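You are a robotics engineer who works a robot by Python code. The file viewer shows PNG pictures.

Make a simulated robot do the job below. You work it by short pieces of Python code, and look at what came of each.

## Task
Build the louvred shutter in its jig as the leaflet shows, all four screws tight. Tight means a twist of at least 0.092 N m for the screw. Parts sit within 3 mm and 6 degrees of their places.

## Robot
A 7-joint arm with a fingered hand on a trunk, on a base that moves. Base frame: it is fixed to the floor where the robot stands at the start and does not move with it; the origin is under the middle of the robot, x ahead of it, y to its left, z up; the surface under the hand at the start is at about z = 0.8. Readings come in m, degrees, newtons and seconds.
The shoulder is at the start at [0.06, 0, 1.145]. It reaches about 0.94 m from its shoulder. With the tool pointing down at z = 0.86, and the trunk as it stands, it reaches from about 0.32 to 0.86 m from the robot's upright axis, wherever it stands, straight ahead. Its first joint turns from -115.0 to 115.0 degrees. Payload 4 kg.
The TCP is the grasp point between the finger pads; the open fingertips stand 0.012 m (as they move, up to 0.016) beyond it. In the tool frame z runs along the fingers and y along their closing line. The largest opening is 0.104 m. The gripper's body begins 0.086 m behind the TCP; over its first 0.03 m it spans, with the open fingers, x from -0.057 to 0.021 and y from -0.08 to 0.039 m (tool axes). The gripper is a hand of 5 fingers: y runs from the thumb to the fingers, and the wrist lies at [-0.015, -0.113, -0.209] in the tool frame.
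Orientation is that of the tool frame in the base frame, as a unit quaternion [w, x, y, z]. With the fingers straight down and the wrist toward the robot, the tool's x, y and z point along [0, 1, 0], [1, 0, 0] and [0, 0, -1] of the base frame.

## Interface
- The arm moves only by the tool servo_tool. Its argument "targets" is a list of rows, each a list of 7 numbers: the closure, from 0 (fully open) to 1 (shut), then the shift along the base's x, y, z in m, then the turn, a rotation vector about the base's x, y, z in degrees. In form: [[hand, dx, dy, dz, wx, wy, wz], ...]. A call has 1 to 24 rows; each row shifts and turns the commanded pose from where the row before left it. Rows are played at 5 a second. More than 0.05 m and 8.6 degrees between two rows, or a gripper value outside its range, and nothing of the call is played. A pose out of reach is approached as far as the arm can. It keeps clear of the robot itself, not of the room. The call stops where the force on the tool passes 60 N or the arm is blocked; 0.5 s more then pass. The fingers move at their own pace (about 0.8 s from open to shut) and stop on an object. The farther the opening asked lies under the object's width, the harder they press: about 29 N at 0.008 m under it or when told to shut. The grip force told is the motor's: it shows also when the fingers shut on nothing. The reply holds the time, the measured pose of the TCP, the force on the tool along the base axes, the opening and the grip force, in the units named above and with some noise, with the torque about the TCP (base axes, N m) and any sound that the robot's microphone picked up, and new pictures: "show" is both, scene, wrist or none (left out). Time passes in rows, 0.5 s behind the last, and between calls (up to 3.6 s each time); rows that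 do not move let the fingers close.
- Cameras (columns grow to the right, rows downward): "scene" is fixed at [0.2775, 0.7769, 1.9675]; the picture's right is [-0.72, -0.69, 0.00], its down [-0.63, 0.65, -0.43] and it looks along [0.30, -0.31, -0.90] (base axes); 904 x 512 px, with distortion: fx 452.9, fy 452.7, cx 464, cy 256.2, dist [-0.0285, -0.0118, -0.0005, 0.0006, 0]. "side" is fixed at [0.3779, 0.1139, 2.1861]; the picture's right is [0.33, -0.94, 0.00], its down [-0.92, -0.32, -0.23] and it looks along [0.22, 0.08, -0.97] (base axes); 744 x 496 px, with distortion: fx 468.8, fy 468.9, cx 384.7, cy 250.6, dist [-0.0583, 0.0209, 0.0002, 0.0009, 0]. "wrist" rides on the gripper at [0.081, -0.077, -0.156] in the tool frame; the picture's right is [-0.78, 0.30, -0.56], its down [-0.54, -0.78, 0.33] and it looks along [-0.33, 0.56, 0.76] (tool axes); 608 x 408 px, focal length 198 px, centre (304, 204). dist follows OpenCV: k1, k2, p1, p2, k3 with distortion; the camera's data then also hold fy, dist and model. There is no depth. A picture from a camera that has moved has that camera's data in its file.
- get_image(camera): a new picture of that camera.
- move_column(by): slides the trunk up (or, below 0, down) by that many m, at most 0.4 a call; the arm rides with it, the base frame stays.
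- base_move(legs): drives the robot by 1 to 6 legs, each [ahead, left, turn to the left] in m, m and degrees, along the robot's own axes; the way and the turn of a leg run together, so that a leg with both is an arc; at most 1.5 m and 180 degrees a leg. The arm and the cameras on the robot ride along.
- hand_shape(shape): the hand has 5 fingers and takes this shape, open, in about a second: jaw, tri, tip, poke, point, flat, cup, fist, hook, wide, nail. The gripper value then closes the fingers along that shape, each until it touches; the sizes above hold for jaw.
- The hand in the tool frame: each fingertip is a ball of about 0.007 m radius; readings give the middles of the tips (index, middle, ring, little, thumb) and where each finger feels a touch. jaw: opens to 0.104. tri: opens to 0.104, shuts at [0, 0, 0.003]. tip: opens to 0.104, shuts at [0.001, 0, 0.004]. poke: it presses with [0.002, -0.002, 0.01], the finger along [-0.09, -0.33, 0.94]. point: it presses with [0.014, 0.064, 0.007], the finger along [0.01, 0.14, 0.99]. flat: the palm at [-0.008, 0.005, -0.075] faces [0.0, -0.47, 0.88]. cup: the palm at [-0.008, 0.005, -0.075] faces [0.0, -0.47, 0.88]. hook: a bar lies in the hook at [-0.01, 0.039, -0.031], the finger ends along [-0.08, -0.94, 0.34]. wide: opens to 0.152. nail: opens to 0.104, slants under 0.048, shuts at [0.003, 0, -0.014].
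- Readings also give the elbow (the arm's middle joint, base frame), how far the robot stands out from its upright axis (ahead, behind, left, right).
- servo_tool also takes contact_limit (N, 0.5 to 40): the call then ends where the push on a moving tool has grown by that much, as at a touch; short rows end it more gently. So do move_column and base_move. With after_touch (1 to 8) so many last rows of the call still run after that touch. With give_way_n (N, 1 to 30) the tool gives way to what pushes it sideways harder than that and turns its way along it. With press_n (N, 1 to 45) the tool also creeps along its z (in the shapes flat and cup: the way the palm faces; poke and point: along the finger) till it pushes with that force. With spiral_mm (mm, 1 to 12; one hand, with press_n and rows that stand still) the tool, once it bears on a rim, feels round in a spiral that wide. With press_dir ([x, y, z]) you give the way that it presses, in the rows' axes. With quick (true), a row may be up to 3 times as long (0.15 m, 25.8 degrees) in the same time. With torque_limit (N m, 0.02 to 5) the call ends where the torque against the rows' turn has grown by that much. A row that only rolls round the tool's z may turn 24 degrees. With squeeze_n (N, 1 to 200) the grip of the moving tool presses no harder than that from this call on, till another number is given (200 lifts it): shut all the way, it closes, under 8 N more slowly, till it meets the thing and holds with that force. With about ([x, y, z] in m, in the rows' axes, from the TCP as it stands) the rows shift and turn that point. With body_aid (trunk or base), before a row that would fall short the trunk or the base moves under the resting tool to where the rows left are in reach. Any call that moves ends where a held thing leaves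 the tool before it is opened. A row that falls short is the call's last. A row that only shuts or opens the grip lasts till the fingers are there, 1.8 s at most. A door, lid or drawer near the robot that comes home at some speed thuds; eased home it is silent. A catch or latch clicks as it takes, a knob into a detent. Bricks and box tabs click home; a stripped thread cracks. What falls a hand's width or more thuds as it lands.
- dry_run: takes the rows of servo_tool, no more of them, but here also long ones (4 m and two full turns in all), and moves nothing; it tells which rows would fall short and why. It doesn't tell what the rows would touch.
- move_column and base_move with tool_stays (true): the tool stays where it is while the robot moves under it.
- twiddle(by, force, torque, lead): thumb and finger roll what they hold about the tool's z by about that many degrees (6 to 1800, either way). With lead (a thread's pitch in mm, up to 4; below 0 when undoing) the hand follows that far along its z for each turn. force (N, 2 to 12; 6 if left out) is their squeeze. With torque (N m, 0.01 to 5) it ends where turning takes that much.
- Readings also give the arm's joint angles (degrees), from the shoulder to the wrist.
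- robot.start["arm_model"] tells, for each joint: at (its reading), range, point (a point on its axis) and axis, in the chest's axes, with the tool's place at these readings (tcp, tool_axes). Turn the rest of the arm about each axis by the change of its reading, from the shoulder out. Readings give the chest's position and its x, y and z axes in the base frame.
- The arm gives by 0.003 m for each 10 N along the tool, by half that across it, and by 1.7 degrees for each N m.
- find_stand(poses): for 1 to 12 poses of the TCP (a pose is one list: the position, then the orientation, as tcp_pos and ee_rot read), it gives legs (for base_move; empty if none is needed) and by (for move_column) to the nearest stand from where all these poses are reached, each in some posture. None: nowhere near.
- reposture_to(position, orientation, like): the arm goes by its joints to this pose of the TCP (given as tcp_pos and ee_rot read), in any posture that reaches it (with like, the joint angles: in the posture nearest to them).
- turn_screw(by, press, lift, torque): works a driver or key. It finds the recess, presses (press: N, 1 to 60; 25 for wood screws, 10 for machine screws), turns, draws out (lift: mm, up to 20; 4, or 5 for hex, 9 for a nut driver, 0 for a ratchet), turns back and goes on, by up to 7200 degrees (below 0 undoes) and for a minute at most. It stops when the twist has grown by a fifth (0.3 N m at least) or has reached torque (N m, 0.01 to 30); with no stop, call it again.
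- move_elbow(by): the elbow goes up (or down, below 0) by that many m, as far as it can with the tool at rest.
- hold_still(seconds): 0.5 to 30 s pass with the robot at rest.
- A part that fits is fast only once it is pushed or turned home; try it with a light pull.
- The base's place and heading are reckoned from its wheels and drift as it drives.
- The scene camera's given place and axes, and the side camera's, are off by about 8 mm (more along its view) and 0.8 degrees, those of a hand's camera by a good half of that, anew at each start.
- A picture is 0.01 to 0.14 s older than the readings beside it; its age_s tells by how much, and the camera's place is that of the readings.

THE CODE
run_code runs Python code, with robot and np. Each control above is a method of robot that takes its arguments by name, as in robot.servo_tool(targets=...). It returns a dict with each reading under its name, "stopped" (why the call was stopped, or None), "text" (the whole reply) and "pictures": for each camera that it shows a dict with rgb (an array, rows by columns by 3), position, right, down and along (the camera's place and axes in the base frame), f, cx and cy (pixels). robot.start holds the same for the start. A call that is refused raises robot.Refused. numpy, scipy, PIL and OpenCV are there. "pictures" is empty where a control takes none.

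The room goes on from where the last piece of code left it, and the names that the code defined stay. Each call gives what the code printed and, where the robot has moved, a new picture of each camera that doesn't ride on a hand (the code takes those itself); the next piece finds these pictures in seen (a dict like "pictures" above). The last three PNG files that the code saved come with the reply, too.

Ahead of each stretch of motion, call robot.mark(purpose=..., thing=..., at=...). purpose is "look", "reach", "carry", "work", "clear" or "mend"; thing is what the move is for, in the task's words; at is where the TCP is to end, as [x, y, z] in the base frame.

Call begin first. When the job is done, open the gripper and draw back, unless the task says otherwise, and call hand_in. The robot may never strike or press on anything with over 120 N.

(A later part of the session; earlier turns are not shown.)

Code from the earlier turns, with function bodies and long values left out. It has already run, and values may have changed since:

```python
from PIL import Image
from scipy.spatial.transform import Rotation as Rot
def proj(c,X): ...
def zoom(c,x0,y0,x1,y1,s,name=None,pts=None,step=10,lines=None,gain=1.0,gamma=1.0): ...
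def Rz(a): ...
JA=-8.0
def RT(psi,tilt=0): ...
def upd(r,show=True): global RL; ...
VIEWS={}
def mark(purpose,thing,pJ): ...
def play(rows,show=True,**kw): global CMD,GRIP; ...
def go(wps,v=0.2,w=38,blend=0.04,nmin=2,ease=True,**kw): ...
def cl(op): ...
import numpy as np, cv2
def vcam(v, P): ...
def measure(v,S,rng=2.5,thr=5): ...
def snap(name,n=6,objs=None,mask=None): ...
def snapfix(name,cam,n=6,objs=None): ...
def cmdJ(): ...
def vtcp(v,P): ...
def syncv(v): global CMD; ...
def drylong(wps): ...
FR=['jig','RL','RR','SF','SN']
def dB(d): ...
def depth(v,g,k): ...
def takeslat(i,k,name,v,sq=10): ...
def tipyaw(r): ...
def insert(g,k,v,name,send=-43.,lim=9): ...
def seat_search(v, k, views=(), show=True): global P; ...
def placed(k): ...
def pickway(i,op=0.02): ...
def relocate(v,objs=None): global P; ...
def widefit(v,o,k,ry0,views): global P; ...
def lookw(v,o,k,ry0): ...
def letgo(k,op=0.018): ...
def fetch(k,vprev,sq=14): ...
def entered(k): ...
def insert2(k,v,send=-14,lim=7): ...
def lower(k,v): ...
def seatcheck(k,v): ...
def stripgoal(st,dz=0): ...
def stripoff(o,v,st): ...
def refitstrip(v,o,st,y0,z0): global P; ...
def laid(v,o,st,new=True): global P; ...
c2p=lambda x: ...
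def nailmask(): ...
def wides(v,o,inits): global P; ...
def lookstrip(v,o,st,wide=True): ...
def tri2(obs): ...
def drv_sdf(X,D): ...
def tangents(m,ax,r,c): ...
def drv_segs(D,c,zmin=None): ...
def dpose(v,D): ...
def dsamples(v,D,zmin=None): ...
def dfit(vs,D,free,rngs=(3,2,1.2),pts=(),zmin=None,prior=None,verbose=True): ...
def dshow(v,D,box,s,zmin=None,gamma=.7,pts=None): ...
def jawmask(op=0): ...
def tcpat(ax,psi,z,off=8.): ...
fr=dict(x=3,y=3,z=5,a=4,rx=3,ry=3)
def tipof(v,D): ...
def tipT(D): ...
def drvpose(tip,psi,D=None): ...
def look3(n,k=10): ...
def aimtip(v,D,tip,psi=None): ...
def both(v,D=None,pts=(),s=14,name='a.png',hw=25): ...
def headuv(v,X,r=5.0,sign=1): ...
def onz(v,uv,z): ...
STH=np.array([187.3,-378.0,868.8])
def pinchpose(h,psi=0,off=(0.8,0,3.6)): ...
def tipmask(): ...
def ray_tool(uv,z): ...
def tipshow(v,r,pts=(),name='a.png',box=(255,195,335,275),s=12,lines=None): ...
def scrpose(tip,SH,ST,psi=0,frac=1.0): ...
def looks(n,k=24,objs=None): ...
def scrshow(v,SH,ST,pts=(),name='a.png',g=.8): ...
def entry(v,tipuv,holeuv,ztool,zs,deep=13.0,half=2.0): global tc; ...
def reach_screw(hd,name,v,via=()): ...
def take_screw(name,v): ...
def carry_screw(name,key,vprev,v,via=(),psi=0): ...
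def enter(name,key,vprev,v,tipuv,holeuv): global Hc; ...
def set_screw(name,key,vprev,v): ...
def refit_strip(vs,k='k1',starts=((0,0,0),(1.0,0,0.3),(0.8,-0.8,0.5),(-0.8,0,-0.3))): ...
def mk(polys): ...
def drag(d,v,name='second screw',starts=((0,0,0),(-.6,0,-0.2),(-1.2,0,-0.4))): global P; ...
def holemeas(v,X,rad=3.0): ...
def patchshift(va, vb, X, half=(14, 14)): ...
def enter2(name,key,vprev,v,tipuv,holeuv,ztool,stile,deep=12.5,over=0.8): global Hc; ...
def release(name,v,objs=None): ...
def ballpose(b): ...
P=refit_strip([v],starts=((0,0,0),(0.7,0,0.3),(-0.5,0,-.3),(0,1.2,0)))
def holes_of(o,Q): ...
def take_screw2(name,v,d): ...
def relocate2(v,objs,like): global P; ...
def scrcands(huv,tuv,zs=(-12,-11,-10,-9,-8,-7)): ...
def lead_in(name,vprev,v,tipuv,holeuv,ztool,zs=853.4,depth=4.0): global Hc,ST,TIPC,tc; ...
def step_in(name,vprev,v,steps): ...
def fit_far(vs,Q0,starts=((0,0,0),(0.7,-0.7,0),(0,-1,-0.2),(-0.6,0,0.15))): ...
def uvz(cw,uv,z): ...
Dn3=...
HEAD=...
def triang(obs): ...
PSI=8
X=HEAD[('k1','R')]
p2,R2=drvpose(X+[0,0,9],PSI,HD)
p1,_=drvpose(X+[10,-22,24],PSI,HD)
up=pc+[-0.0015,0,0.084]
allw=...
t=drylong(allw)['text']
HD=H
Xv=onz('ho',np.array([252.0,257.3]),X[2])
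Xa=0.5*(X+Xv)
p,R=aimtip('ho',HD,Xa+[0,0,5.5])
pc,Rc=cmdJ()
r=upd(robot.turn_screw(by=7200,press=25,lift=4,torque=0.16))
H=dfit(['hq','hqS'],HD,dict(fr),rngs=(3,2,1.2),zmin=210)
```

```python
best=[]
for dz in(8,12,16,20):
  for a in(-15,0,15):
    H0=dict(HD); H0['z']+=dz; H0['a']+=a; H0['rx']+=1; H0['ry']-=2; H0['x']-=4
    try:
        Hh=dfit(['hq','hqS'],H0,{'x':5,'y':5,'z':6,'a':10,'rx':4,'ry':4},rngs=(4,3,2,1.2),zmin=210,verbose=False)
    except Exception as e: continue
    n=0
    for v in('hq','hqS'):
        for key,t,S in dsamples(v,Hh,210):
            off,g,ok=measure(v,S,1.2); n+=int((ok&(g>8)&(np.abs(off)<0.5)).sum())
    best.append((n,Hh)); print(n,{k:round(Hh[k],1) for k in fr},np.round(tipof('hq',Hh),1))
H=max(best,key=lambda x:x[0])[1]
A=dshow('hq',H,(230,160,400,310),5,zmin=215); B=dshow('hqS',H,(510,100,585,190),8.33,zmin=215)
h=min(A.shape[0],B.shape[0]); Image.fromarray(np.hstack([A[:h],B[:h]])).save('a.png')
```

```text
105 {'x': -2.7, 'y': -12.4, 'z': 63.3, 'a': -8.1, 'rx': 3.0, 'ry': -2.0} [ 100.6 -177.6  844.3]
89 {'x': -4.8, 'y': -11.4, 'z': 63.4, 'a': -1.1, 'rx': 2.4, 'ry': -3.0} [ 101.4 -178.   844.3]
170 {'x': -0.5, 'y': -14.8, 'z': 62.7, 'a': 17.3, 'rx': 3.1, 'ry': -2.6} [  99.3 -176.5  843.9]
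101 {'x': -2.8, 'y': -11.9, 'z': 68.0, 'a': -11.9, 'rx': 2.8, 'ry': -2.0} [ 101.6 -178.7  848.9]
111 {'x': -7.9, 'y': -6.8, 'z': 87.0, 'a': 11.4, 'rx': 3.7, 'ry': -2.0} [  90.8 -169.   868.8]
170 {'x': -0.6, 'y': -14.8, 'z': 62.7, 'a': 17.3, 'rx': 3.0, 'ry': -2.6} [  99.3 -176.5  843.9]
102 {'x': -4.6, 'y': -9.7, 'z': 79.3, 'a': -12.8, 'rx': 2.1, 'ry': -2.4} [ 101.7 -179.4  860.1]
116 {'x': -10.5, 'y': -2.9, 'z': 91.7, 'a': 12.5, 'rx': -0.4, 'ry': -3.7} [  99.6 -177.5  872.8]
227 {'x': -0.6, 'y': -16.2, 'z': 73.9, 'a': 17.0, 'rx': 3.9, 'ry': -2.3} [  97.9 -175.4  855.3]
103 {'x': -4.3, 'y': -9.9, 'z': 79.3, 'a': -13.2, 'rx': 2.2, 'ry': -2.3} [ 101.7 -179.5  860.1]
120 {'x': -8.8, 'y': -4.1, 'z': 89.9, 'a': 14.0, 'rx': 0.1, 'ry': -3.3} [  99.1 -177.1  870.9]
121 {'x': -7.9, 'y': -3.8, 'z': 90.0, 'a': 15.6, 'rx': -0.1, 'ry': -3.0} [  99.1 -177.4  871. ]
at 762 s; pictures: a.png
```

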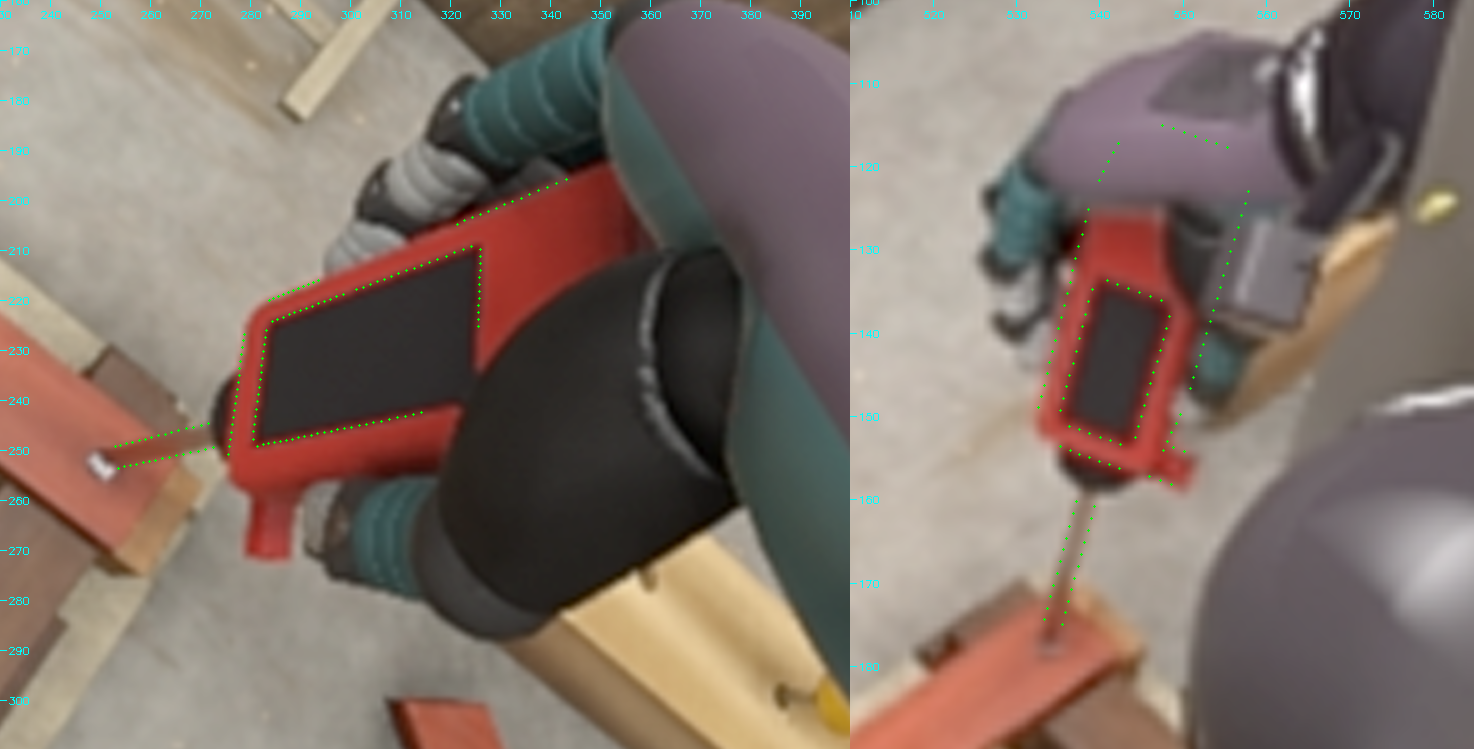

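```python
HD=H
pc,Rc=cmdJ(); t0=tipof('hq',HD); pD,RDv=dpose('hq',HD); print('driver yaw',np.degrees(np.arctan2(RDv[1,0],RDv[0,0])),'axis',RDv[:,2])
p1,R1=drvpose(t0+[12,-30,30],20,HD)
mark('mend','electric driver',p1)
r=go([(pc+[0,0,0.010],Rc,1.0),(p1,R1,1.0)],v=0.07,blend=0.004); print(r['fingertips'],r.get('touch'))
look3('hr',16); relocate2('hr',FR+['k1','k2'],'hq')
H=dfit(['hr','hrS'],HD,dict(fr),rngs=(2,1.2,1.2),zmin=210); print('tip',np.round(tipof('hr',H),1))
def headshow(v,X,name='a.png',hw=10,s=34):
    ims=[]
    for vv in(v,v+'S'):
        cc=vcam(vv,P); pts=np.array([[X[0],X[1],z] for z in(853.4,856.4,866.5)]); u=np.round(proj(cc,pts[:1])[0]); print(vv,np.round(proj(cc,pts),1).tolist())
        ims.append(zoom(VIEWS[vv],u[0]-hw,u[1]-hw,u[0]+hw,u[1]+hw,s,step=2,gamma=.9,pts=proj(cc,pts)))
    Image.fromarray(np.hstack(ims)).save(name)
headshow('hr',Xa)
```

```text
driver yaw 27.12662901907692 axis [ 0.05944493 -0.08339213  0.9947422 ]
t 763.9 stop None p [0.6454, 0.065, 1.0347] F [0.2, 0.7, -2.8] T [0.09, 0.0, -0.04] op 0.0302 gf 28.7 q [-16.1, 49.9, -64.1, 92.2, -94.4, -52.9, 98.1]
   {'touch': [[0.0063, 0.0184, 0.0044], [-0.0115, 0.0234, 0.0053], [-0.0245, 0.0234, -0.0009], None, [-0.0066, -0.0234, 0.0022]], "joints allow a turn about the tool's z of": [50.0, -110.0]}
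   J [ 108.5 -196.2 1033.8] rot(z,y,x) [ 3.04  0.67 -4.37] true-cmd [-0.1 -1.2  1.3] [ 0.11 -0.15  0.14]
[[0.0077, 0.0223, 0.0039], [-0.0111, 0.0277, 0.0045], [-0.0279, 0.0279, 0.0002], [-0.0417, 0.0207, -0.0117], [-0.007, -0.0271, 0.0024]] [[0.0063, 0.0184, 0.0044], [-0.0115, 0.0234, 0.0053], [-0.0245, 0.0234, -0.0009], None, [-0.0066, -0.0234, 0.0022]]
    [(579, [0.3, 0.7, -1.0]), (579, [0.3, 0.7, -1.0]), (579, [0.3, 0.7, -1.0]), (559, [-0.0, 0.7, -0.6]), (579, [0.3, 0.7, -1.0])]
   tcp [ 108.69 -195.47 1032.79]
{'hr': (152, 0.25), 'hrS': (95, 0.31)}
x=-2.00(0.37)  y=-15.69(0.28)  z=74.83(0.41)  a=15.91(0.24)  rx=3.99(0.12)  ry=-2.82(0.08)
tip [ 111.  -204.2  886.4]
hr [[222.4, 251.7], [222.9, 251.5], [224.9, 250.9]]
hrS [[533.6, 178.0], [533.7, 177.4], [534.3, 175.5]]
at 764 s; pictures: scene, side, a.png
```

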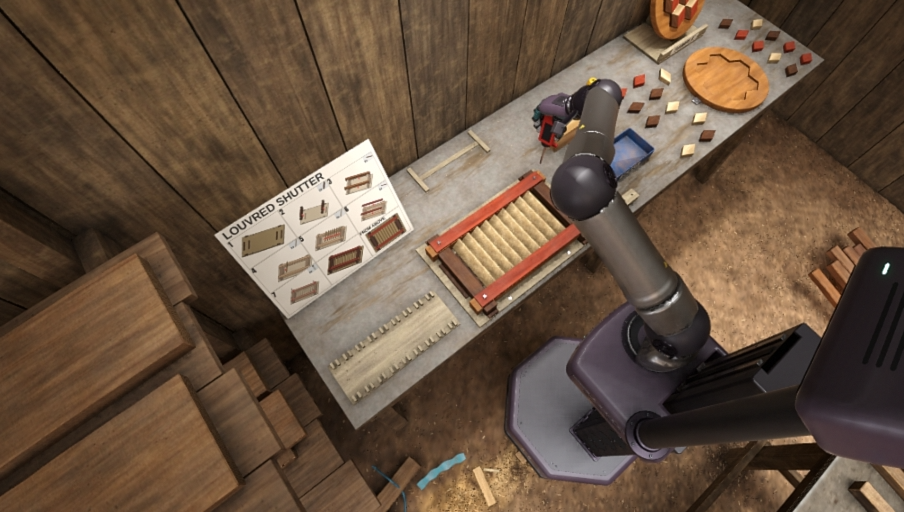

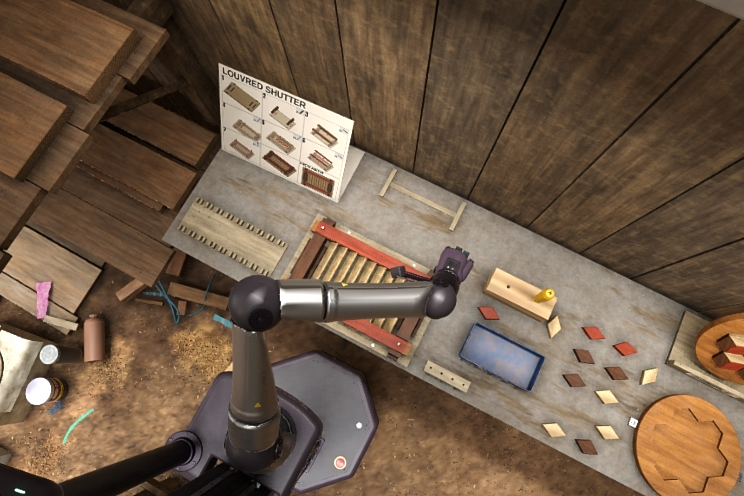

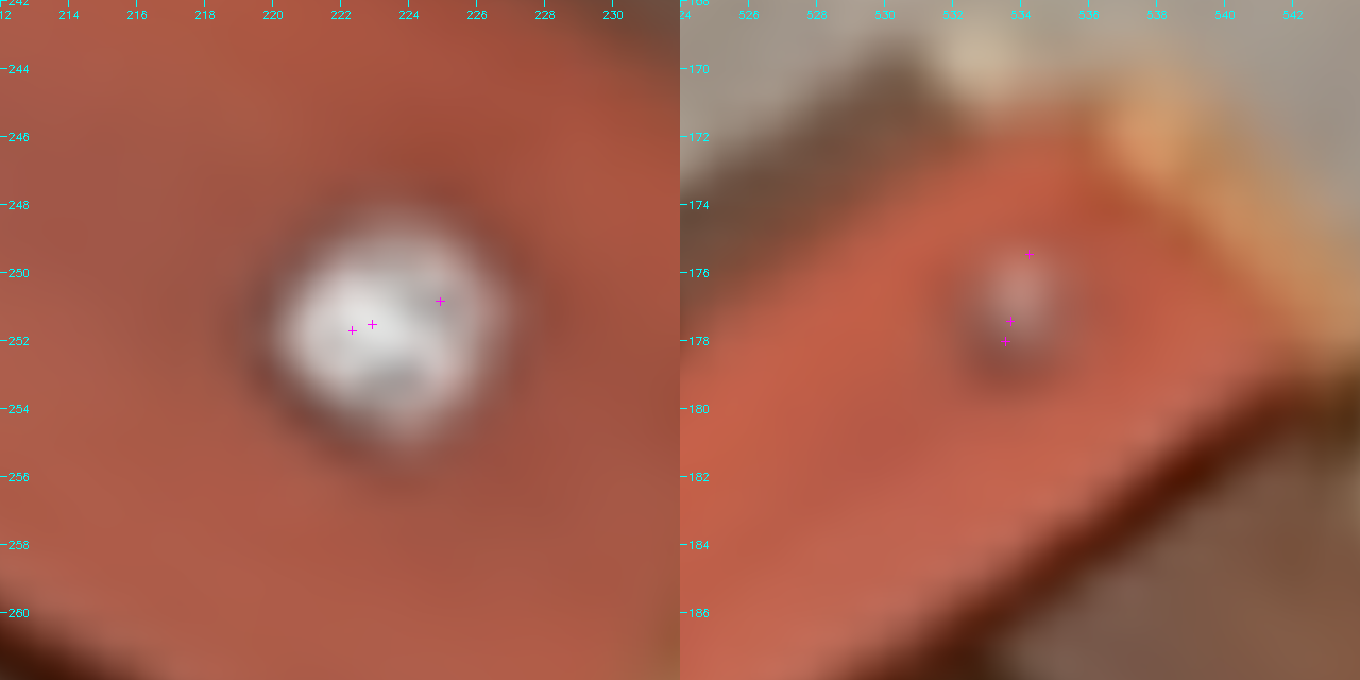

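```python
HD=H; syncv('hr')
p2,R2=drvpose(STH+[0,0,8],8,HD); p1,_=drvpose(STH+[-12,26,22],8,HD)
t=drylong([(p1,R2),(p2,R2),(p2-[0,0,0.076],R2)])['text']; print(t[:200])
if t.startswith('every'):
    mark('mend','electric driver',p2)
    r=go([(p1,R2,1.0),(p2,R2,1.0)],v=0.12,blend=0.012)
    look3('hs',10); relocate2('hs',FR+['k1','k2'],'hm')
    H=dfit(['hs','hsS'],HD,dict(fr),rngs=(2,1.2,1.2),zmin=210); print('tip',np.round(tipof('hs',H),1),'hole',STH)
    both('hs',H,[STH],s=20,hw=18)
```

```text
seen-cmd [ 0.16 -0.5   0.2 ] [ 0.12 -0.12  0.16]
every row is in reach
fingertips at the last pose, as now bent (base frame): [[0.725, -0.116, 0.943], [0.725, -0.135, 0.945], [0.722, -0.151, 0.95], [0.712, -0.162, 0.963], [0.674, -0.117, 0.947]]
t 767.1 stop None p [0.701, -0.1178, 1.024] F [0.1, -0.5, -3.4] T [0.02, -0.05, 0.0] op 0.0302 gf 28.7 q [11.1, 68.1, -62.5, 52.7, -96.4, -58.1, 120.7]
   {'touch': [[0.006, 0.0178, 0.0043], [-0.012, 0.0226, 0.0052], [-0.0252, 0.0242, 0.0003], None, [-0.0069, -0.0233, 0.0018]], "joints allow a turn about the tool's z of": [40.0, -40.0]}
   J [ 187.3 -368.1 1023.2] rot(z,y,x) [-8.03  1.9  -4.33] true-cmd [-1.2  0.4  0.1] [ 0.01 -0.34 -0.08]
    [(137, [0.5, 0.3, -0.9]), (137, [0.4, 0.3, -0.9]), (137, [0.4, 0.3, -0.9]), (137, [0.4, 0.3, -0.9]), (137, [0.5, 0.3, -0.9])]
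   tcp [ 187.82 -367.82 1022.4 ]
{'hs': (148, 0.24), 'hsS': (96, 0.38)}
x=-1.47(0.45)  y=-15.73(0.33)  z=75.03(0.47)  a=16.87(0.26)  rx=3.72(0.14)  ry=-2.52(0.09)
tip [ 186.8 -378.6  876.3] hole [ 187.3 -378.   868.8]
at 767 s; pictures: scene, side, a.png
```

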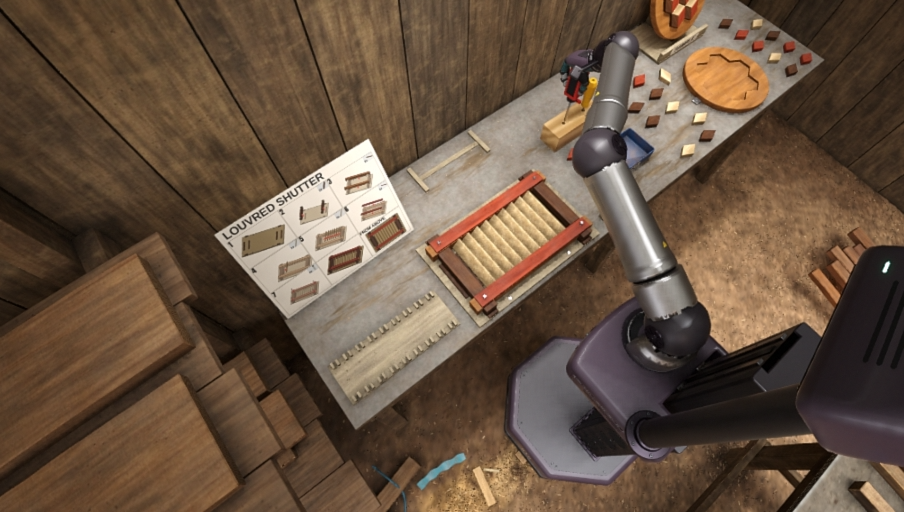

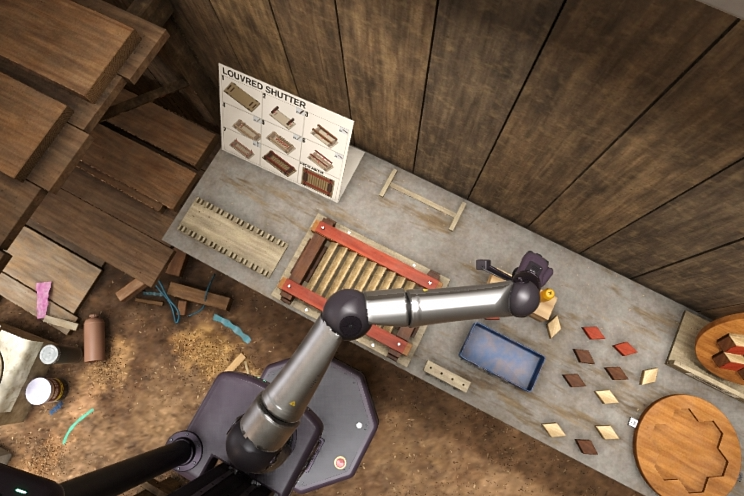

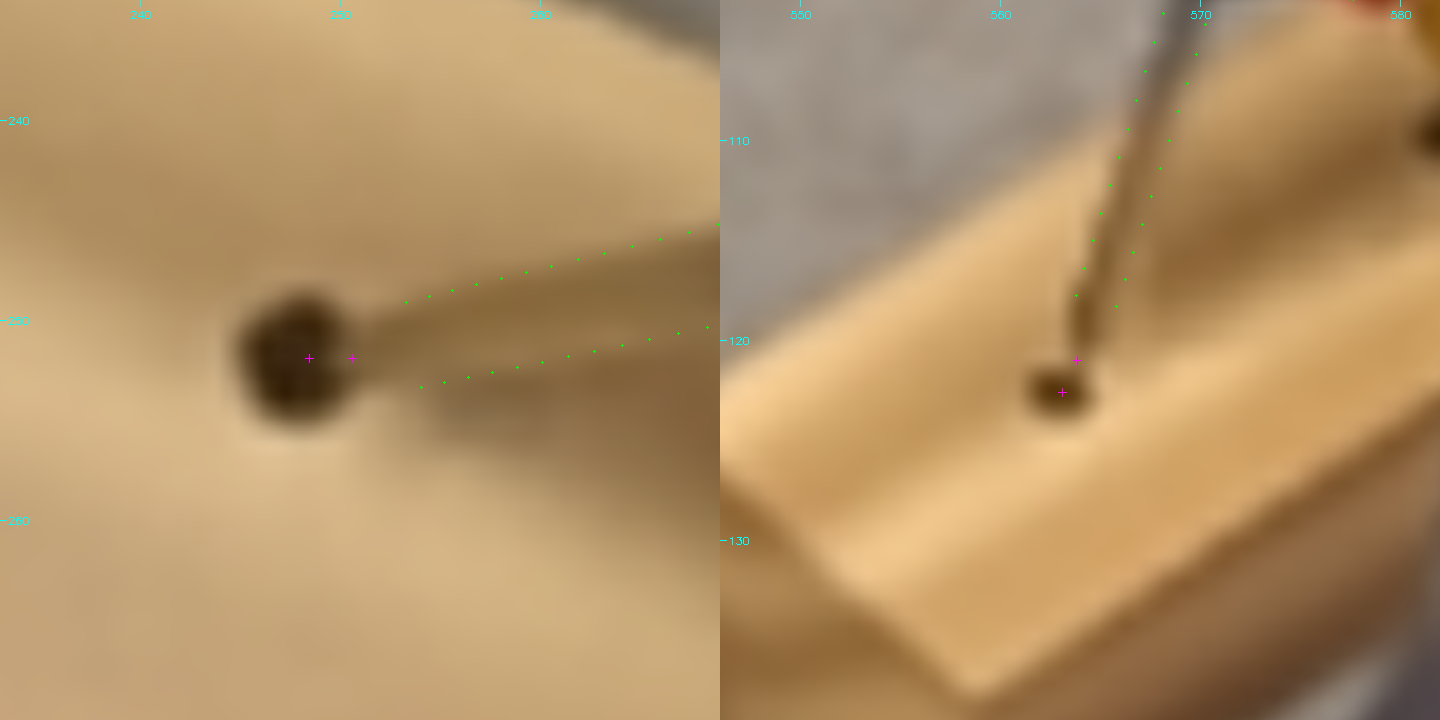

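```python
HD=H
def into_stand(v,HD,purpose):
    t0=tipof(v,HD); p,R=aimtip(v,HD,STH+[0,0,1.0]); dz=(STH[2]+1.0-802.2)/1000
    mark(purpose,'electric driver',p-[0,0,dz])
    r=go([(p,R,1.0),(p-[0,0,0.010],R,1.0)],v=0.025,blend=0.002,contact_limit=3)
    if r['stopped']: return r
    r=go([(p-[0,0,dz-0.007],R,1.0)],v=0.07)
    pc,Rc=cmdJ(); r=go([(pc-[0,0,0.011],Rc,1.0)],v=0.012,contact_limit=2.5); return r
r=into_stand('hs',HD,'mend'); print(r['fingertips'],r.get('touch'))
snap('ht',6); VIEWS['ht']['dmask']=jawmask(); relocate2('ht',FR+['k1','k2'],'hn'); print('tip',np.round(tipof('ht',HD),1))
```

```text
tip now [ 186.8 -378.6  876.3] shift [ 0.5  0.6 -6.5] upright by [0.29 0.04 0.  ]
t 769.0 stop None p [0.704, -0.1175, 1.0077] F [-0.7, 0.1, -3.5] T [0.0, 0.0, -0.03] op 0.0302 gf 28.8 q [11.2, 69.3, -61.8, 52.7, -95.7, -57.2, 120.1]
   {'touch': [[0.0065, 0.0179, 0.0043], [-0.0118, 0.0226, 0.0054], [-0.0264, 0.024, 0.0001], None, [-0.0071, -0.0219, 0.0024]], "joints allow a turn about the tool's z of": [40.0, -40.0]}
   J [ 187.9 -368.5 1008.4] rot(z,y,x) [-7.99  2.22 -4.17] true-cmd [-1.2  0.1  1.7] [-0.12 -0.06 -0.07]
t 770.8 stop None p [0.703, -0.1177, 0.9577] F [-0.3, 0.1, -3.2] T [0.03, -0.03, -0.03] op 0.0302 gf 29.1 q [11.7, 73.1, -59.3, 53.5, -92.8, -53.4, 116.9]
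   {'touch': [[0.0059, 0.018, 0.0041], [-0.0126, 0.0223, 0.0046], [-0.0258, 0.0244, 0.0003], None, [-0.007, -0.0225, 0.0028]], "joints allow a turn about the tool's z of": [40.0, -40.0]}
   J [ 189.4 -368.7  958. ] rot(z,y,x) [-8.04  2.23 -4.01] true-cmd [ 0.2 -0.1  1.9] [ 0.04 -0.05 -0.12]
t 772.4 stop stopped in row 6: the force on the tool changed by as much as was asked; the commanded pose now lies on the row's line, as far along as the tool got p [0.7032, -0.1173, 0.9511] F [-0.5, -0.8, -2.1] T [-0.06, -0.02, -0.01] op 0.0302 gf 29.0 q [11.6, 73.5, -59.0, 53.9, -92.4, -52.8, 116.3]
   {'touch': [[0.0056, 0.0179, 0.0028], [-0.0123, 0.0232, 0.0059], [-0.0267, 0.0243, 0.0001], None, [-0.0068, -0.0217, 0.0023]], "joints allow a turn about the tool's z of": [40.0, -40.0], 'stopped in row 6': "the force on the tool changed by as much as was asked; the commanded pose now lies on the row's line, as far along as the tool got"}
   J [ 190.7 -368.9  951.5] rot(z,y,x) [-8.    2.29 -4.14] true-cmd [ 1.1 -1.   0.4] [-0.02  0.07 -0.02]
[[0.0077, 0.0209, 0.0046], [-0.0111, 0.0277, 0.0045], [-0.0279, 0.0279, 0.0002], [-0.0417, 0.0207, -0.0117], [-0.0078, -0.0265, 0.0019]] [[0.0056, 0.0179, 0.0028], [-0.0123, 0.0232, 0.0059], [-0.0267, 0.0243, 0.0001], None, [-0.0068, -0.0217, 0.0023]]
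    [(215, [-1.4, 1.5, -1.2]), (215, [-1.4, 1.5, -1.2]), (123, [-1.4, -0.3, -1.7]), (215, [-1.4, 1.5, -1.2]), (215, [-1.4, 1.4, -1.2])]
   tcp [ 189.18 -367.45  950.21]
tip [ 187.  -377.7  804.1]
at 772 s; pictures: scene, side
```

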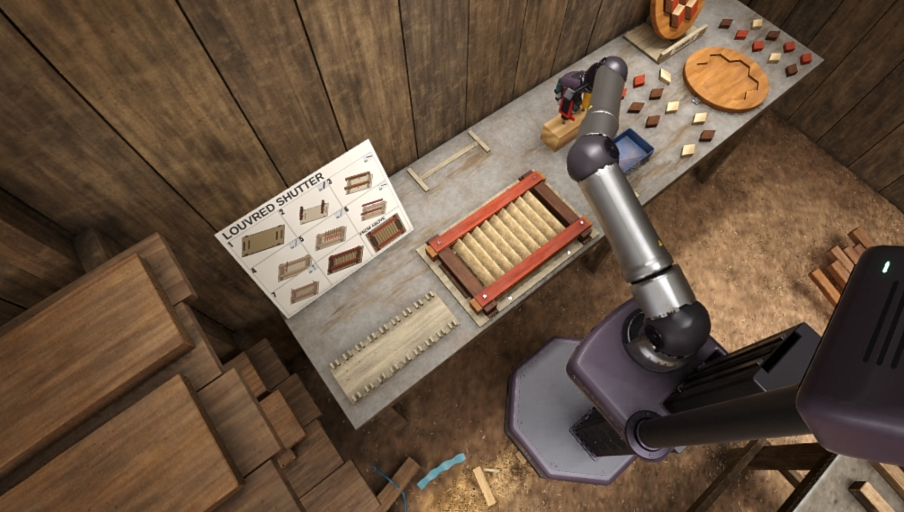

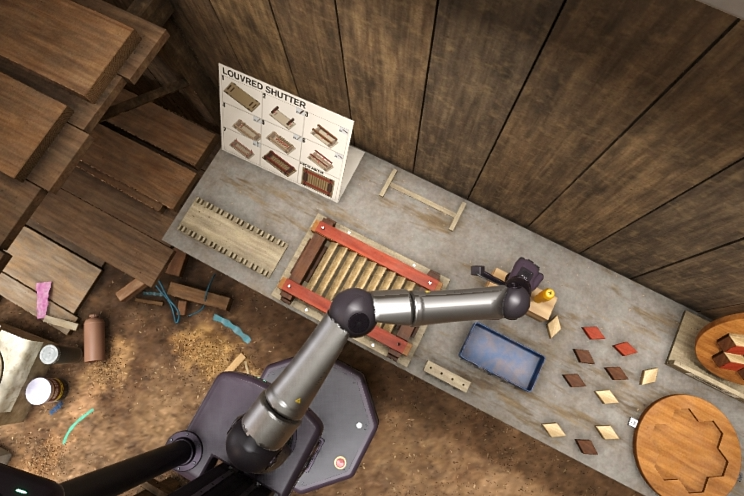

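```python
pc,Rc=cmdJ(); mark('mend','electric driver',pc+[0,0,0.005])
r=play([[cl(0.040),0,0,-0.0003,0,0,0],[cl(0.055),0,0,0.001,0,0,0],[cl(0.075),0,0,0.002,0,0,0],[cl(0.088),0,0,0.002,0,0,0],[cl(0.088),0,0,0,0,0,0]]); print(r['fingertips'],r.get('touch'))
look3('hu',8); relocate2('hu',FR+['k1','k2'],'ht')
D0=dict(Dn3); D0.update(x=187,y=-378,a=9,rx=0,ry=0)
Dn4=dfit(['hu','huS'],D0,dict(fr),rngs=(4,3,2,1.2),zmin=154)
Image.fromarray(dshow('hu',Dn4,(230,140,400,320),6,154)).save('a.png')
```

```text
t 774.1 stop None p [0.7043, -0.1171, 0.9554] F [-0.6, 0.5, 0.1] T [-0.02, 0.06, 0.02] op 0.0862 gf 0.0 q [11.5, 73.1, -59.2, 54.0, -92.6, -53.1, 116.5]
   {"joints allow a turn about the tool's z of": [40.0, -40.0]}
   J [ 188.  -369.1  955.1] rot(z,y,x) [-8.11  2.17 -4.11] true-cmd [-1.6 -1.2 -0.7] [ 0.01 -0.05 -0.12]
[[0.0056, 0.051, 0.0035], [-0.0114, 0.0519, 0.0037], [-0.0271, 0.0515, 0.0012], [-0.0431, 0.0514, -0.0157], [0.0002, -0.0514, 0.003]] None
    [(217, [0.1, 1.9, -0.6]), (217, [0.1, 1.9, -0.7]), (216, [0.1, 1.9, -0.6]), (219, [-0.0, 1.9, -0.4]), (216, [0.1, 1.9, -0.6])]
   tcp [ 188.1  -367.21  954.72]
{'hu': (127, 0.26), 'huS': (53, 0.26)}
x=189.27(0.41)  y=-381.16(0.45)  z=1025.16(0.51)  a=9.99(0.30)  rx=0.98(0.17)  ry=0.57(0.14)
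at 774 s; pictures: scene, side, a.png
```

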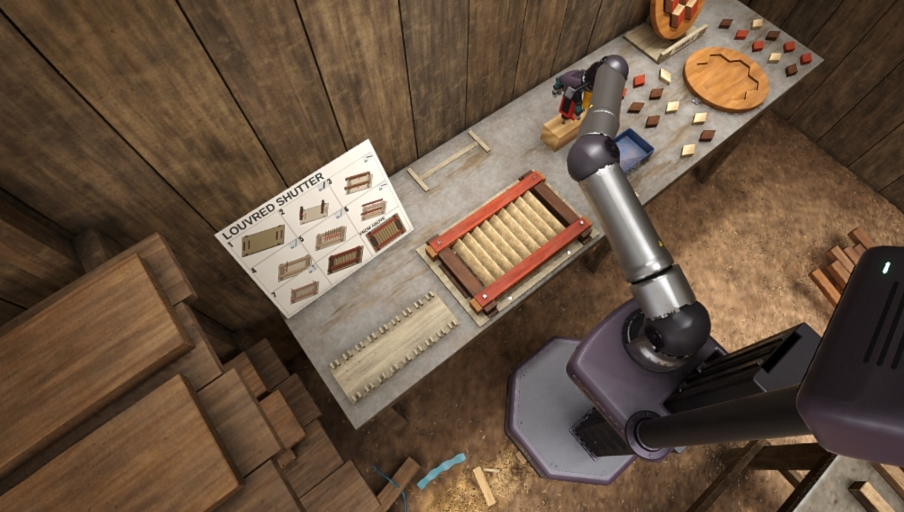

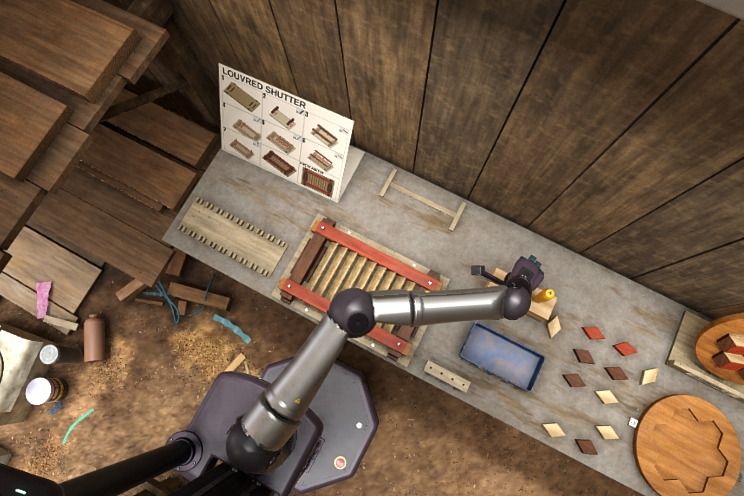

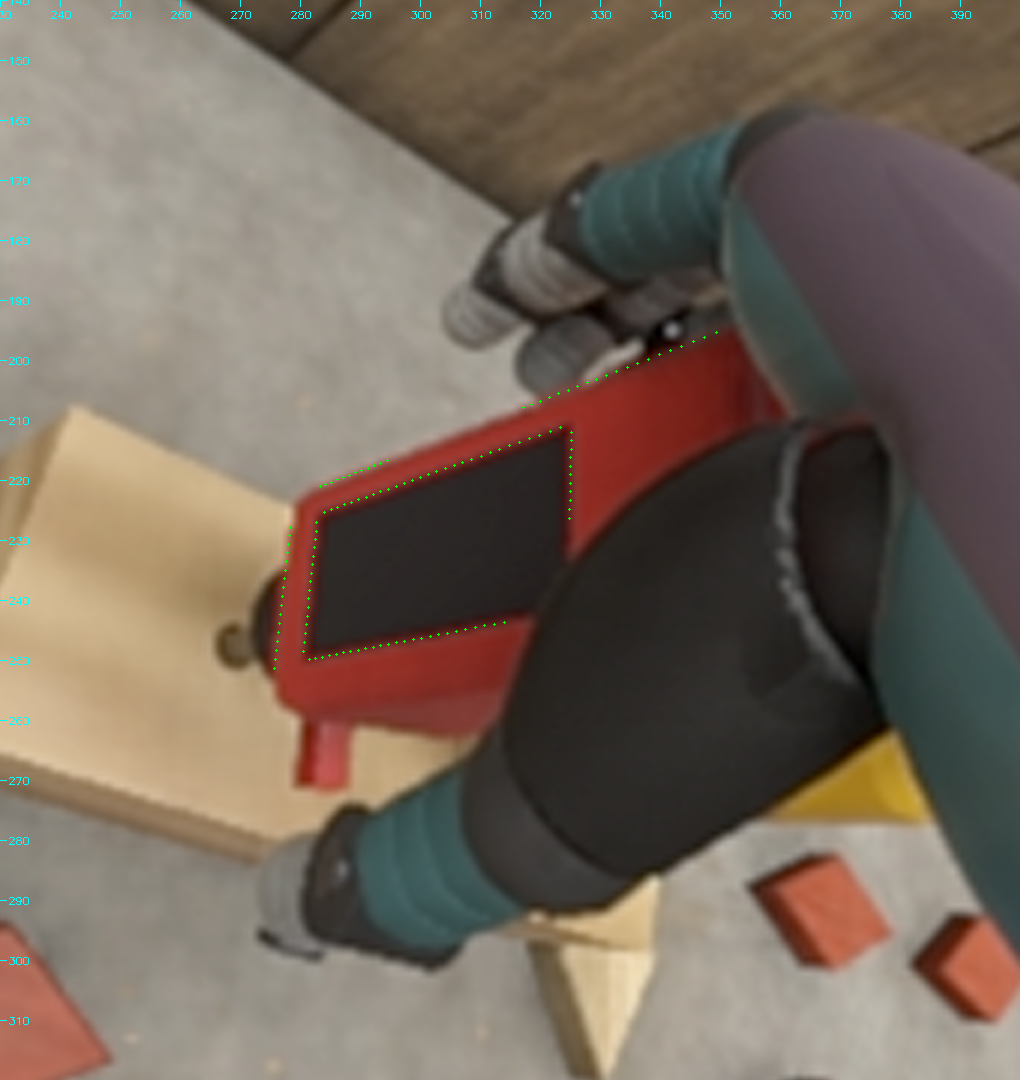

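```python
syncv('hu'); pD,RDv=dpose('hu',Dn4); ax=(pD+RDv@[0,0,-74.])[:2]; print(ax); psi=10.
pg=tcpat(ax,psi,0.9548,off=1.5); pc,Rc=cmdJ()
mark('mend','electric driver',pg)
Rm=Rot.from_rotvec(0.5*Rot.from_matrix(RT(psi)@Rc.T).as_rotvec()).as_matrix()@Rc
r=go([(0.5*(pc+pg)+[0,0,0.003],Rm,cl(0.088)),(pg,RT(psi),cl(0.082))],v=0.03,w=25,blend=0.003); print(r.get('touch'))
snap('hv',6); VIEWS['hv']['dmask']=jawmask(); s=snapfix('hvS','scene',6); s['tcpview']='hv'; relocate2('hv',FR+['k1','k2'],'hu')
Dn5=dfit(['hv','hvS'],Dn4,dict(fr),rngs=(3,2,1.2),zmin=154); pt,Rt=vtcp('hv',P); pD,RDv=dpose('hv',Dn5); print('axis in tool',np.round(Rt.T@(pD+RDv@[0,0,-74.]-pt),1),'top',np.round(Rt.T@(pD-pt),1))
Image.fromarray(dshow('hv',Dn5,(230,140,400,320),6,154)).save('a.png')
```

```text
seen-cmd [-1.5   0.75 -1.08] [-0.01 -0.06 -0.05]
[ 188.32630806 -380.04485967]
t 776.0 stop None p [0.6999, -0.1296, 0.9561] F [-0.9, -1.4, -0.5] T [0.01, -0.03, -0.01] op 0.0828 gf 0.1 q [23.1, 76.1, -53.6, 40.0, -90.7, -66.2, 104.0]
   {"joints allow a turn about the tool's z of": [60.0, -20.0]}
   J [ 188.7 -380.6  957. ] rot(z,y,x) [ 9.73 -0.09 -0.09] true-cmd [ 0.6 -2.   2.2] [-0.09 -0.09 -0.27]
None
    [(366, [-0.7, 0.8, -1.8]), (168, [-0.9, 2.8, -0.7]), (367, [-0.7, 0.8, -1.8]), (366, [-0.7, 0.8, -1.8]), (368, [-0.7, 0.8, -1.9])]
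   tcp [ 187.96 -379.73  955.16]
{'hv': (104, 0.31), 'hvS': (71, 0.22)}
x=192.04(0.29)  y=-382.83(0.15)  z=1024.91(0.29)  a=9.70(0.15)  rx=1.51(0.07)  ry=1.23(0.14)
axis in tool [-1.8  1.9  4.2] top [ -3.9   3.5 -69.7]
at 776 s; pictures: scene, side, a.png
```

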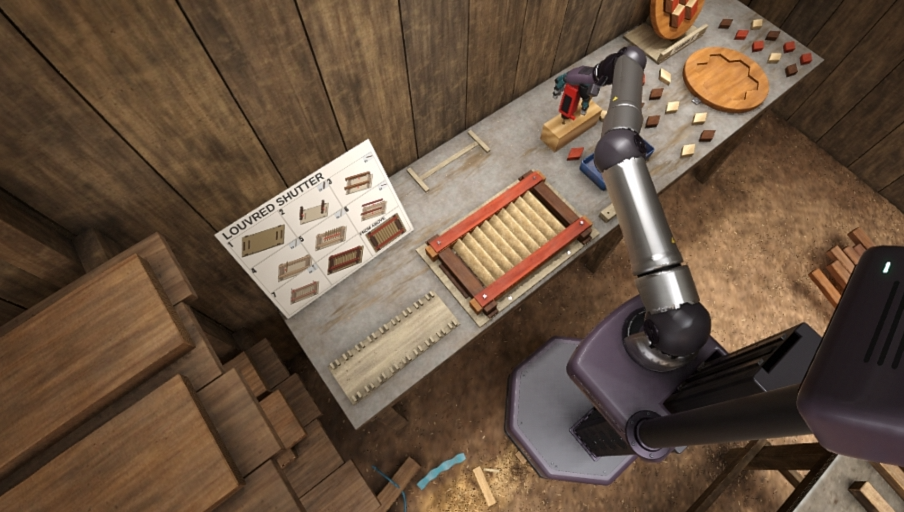

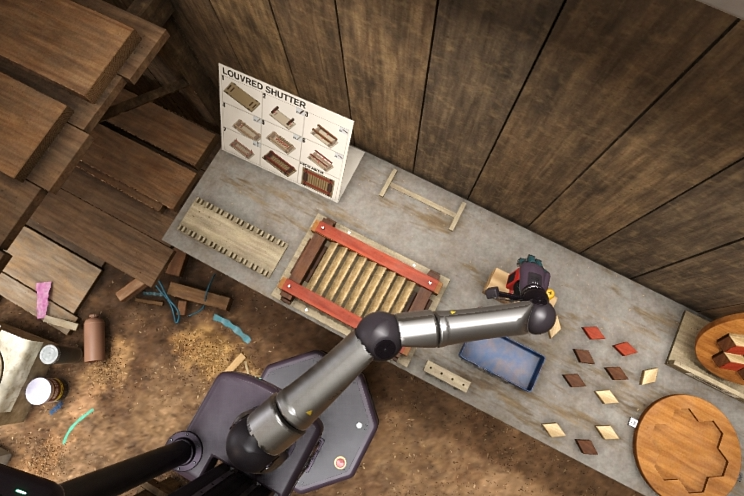

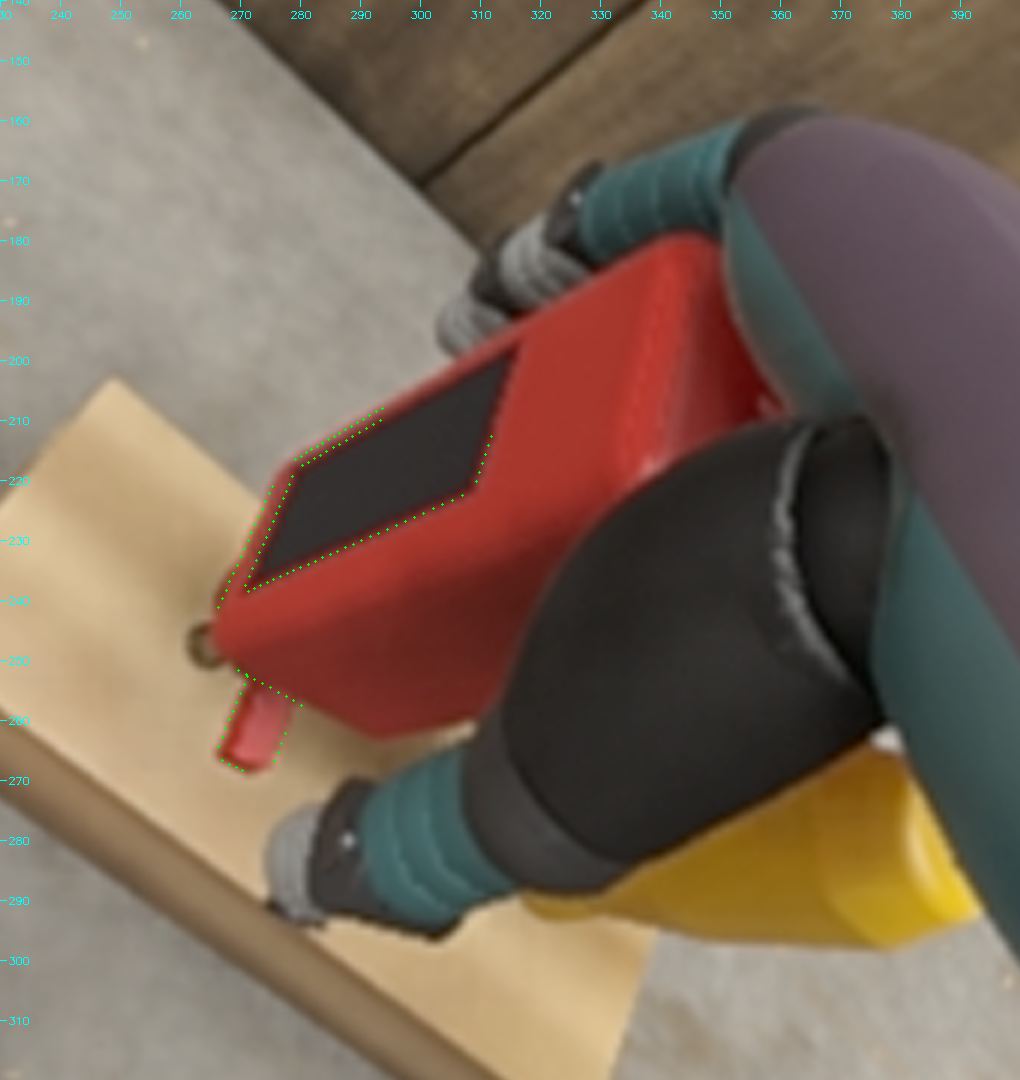

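```python
pc,Rc=cmdJ(); mark('mend','electric driver',pc)
w=Rz(JA)@Rz(10)@np.array([1.3,0,0]); d=Rz(JA)@Rz(10)@np.array([0.0005,-0.0005,-0.0008])
r=play([[cl(0.062),*map(float,d),*map(float,w)],[1.0,0,0,0,0,0,0],[1.0,0,0,0,0,0,0]],squeeze_n=200); print(r['fingertips'],r.get('touch'))
look3('hw',6); relocate2('hw',FR+['k1','k2'],'hv')
H0=dict(HD); H0.update(x=1,y=-2,z=70.5,a=0,rx=0,ry=0)
H=dfit(['hw','hwS'],H0,dict(fr),rngs=(3,2,1.2),zmin=154); print('tip',np.round(tipof('hw',H),1))
Image.fromarray(dshow('hw',H,(230,140,400,320),6,154)).save('a.png')
```

```text
t 778.3 stop None p [0.7013, -0.129, 0.956] F [1.0, 0.2, -1.0] T [-0.02, 0.05, -0.03] op 0.034 gf 28.8 q [24.3, 76.8, -53.3, 37.9, -90.8, -67.3, 105.6]
   {'mean force': [0.24, 0.15, 0.03], 'touch': [[0.0055, 0.0216, 0.0036], [-0.0113, 0.0211, 0.0046], [-0.0221, 0.0178, -0.0005], None, [0.0013, -0.0208, 0.0032]], "joints allow a turn about the tool's z of": [60.0, -10.0]}
   J [ 189.8 -379.4  955.3] rot(z,y,x) [9.74 0.18 1.44] true-cmd [ 1.2 -0.4  1.3] [ 0.16 -0.04 -0.26]
[[0.0062, 0.0249, 0.0043], [-0.011, 0.0251, 0.0035], [-0.028, 0.0201, -0.0002], [-0.0429, 0.0216, -0.0118], [0.0013, -0.0251, 0.0033]] [[0.0055, 0.0216, 0.0036], [-0.0113, 0.0211, 0.0046], [-0.0221, 0.0178, -0.0005], None, [0.0013, -0.0208, 0.0032]]
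    [(387, [-1.0, -0.3, -1.7]), (386, [-1.1, -0.3, -1.6]), (387, [-1.0, -0.3, -1.7]), (387, [-1.0, -0.3, -1.7]), (387, [-1.0, -0.3, -1.7])]
   tcp [ 188.75 -379.71  953.64]
{'hw': (100, 0.3), 'hwS': (71, 0.37)}
x=1.27(0.28)  y=-1.51(0.18)  z=71.59(0.28)  a=-1.43(0.16)  rx=-0.01(0.07)  ry=0.82(0.14)
tip [ 186.5 -377.9  803.1]
at 778 s; pictures: scene, side, a.png
```

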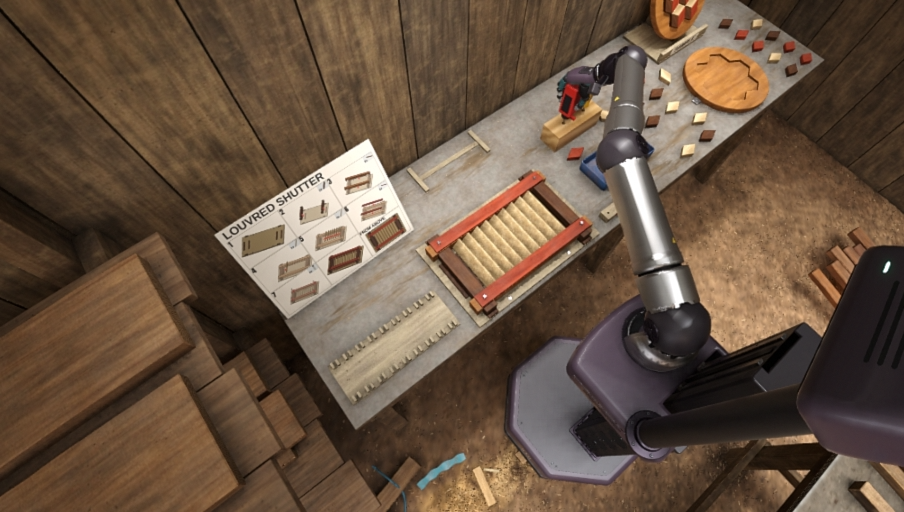

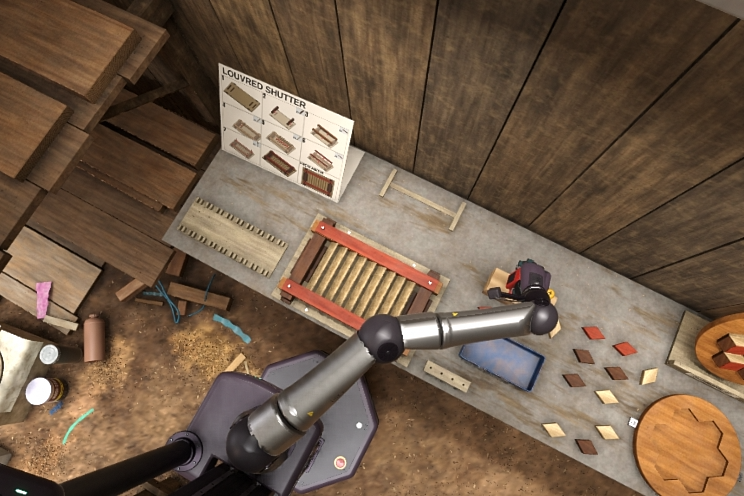

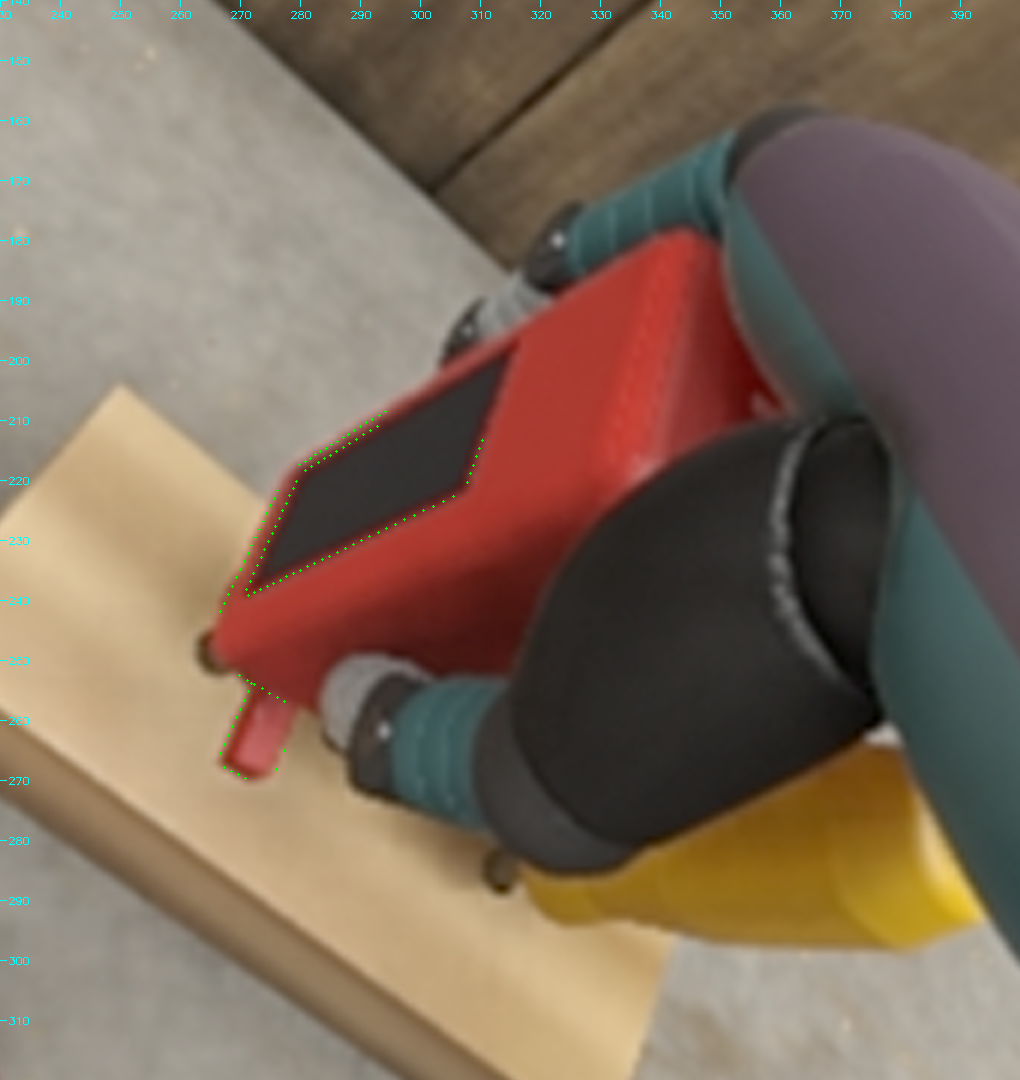

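```python
HD=H; syncv('hw'); pc,Rc=cmdJ(); pD,RDv=dpose('hw',HD); axz=RDv[:,2]
PSI=8; HEAD[('k1','L')]=np.array([98.9,174.9,866.5]); X=HEAD[('k1','L')]
p2,R2=drvpose(X+[0,0,7.5],PSI,HD); p1,_=drvpose(X+[3,-25,20],PSI,HD)
up=pc+axz*0.084
t=drylong([(up,Rc),(p1,R2),(p2,R2),(p2-[0,0,0.028],R2)])['text']; print(t[:200])
def atscrew(v,like,X,D):
    look3(v,10); relocate2(v,FR+['k1','k2'],like)
    H=dfit([v,v+'S'],D,dict(fr),rngs=(2,1.2,1.2),zmin=210); print('tip',np.round(tipof(v,H),1),'head',np.round(X,1),'uv',np.round(proj(vcam(v,P),X[None]),1))
    both(v,H,[X],s=22,hw=16); return H
if t.startswith('every'):
    mark('carry','electric driver',p2)
    r=go([(pc+axz*0.055,Rc,1.0),(up,Rc,1.0),(p1,R2,1.0),(p2,R2,1.0)],v=0.17,blend=0.012)
    H=atscrew('hx','gm',X,HD)
```

```text
seen-cmd [ 0.11 -0.74 -0.36] [ 0.09  0.01 -0.18]
every row is in reach
fingertips at the last pose, as now bent (base frame): [[0.707, 0.441, 0.995], [0.709, 0.424, 0.995], [0.703, 0.407, 0.998], [0.706, 0.392, 1.01], [0.657, 0.434, 0.995]]
t 783.9 stop None p [0.6816, 0.4337, 1.027] F [-0.7, -0.4, -3.0] T [-0.04, 0.04, -0.02] op 0.0318 gf 28.7 q [-63.8, 48.1, -66.1, 100.1, -102.0, -34.8, 132.9]
   {'touch': [[0.0059, 0.0212, 0.0041], [-0.0101, 0.0229, 0.0041], [-0.0227, 0.0176, -0.0008], None, [0.0001, -0.02, 0.0027]], "joints allow a turn about the tool's z of": [20.0, -160.0]}
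   J [  99.   175.2 1026.5] rot(z,y,x) [ 9.59 -0.47  0.16] true-cmd [ 0.6 -1.1  2. ] [0.04 0.34 0.17]
    [(298, [-0.5, 1.3, 0.3]), (298, [-0.5, 1.3, 0.3]), (298, [-0.5, 1.3, 0.3]), (298, [-0.5, 1.3, 0.3]), (298, [-0.5, 1.3, 0.3])]
   tcp [  98.46  176.51 1026.81]
{'hx': (104, 0.24), 'hxS': (64, 0.52)}
x=0.21(0.60)  y=-1.14(0.40)  z=72.02(0.77)  a=-0.28(0.20)  rx=0.43(0.12)  ry=0.23(0.19)
tip [ 98.9 177.3 876.7] head [ 98.9 174.9 866.5] uv [[247.7 256.8]]
at 784 s; pictures: scene, side, a.png
```

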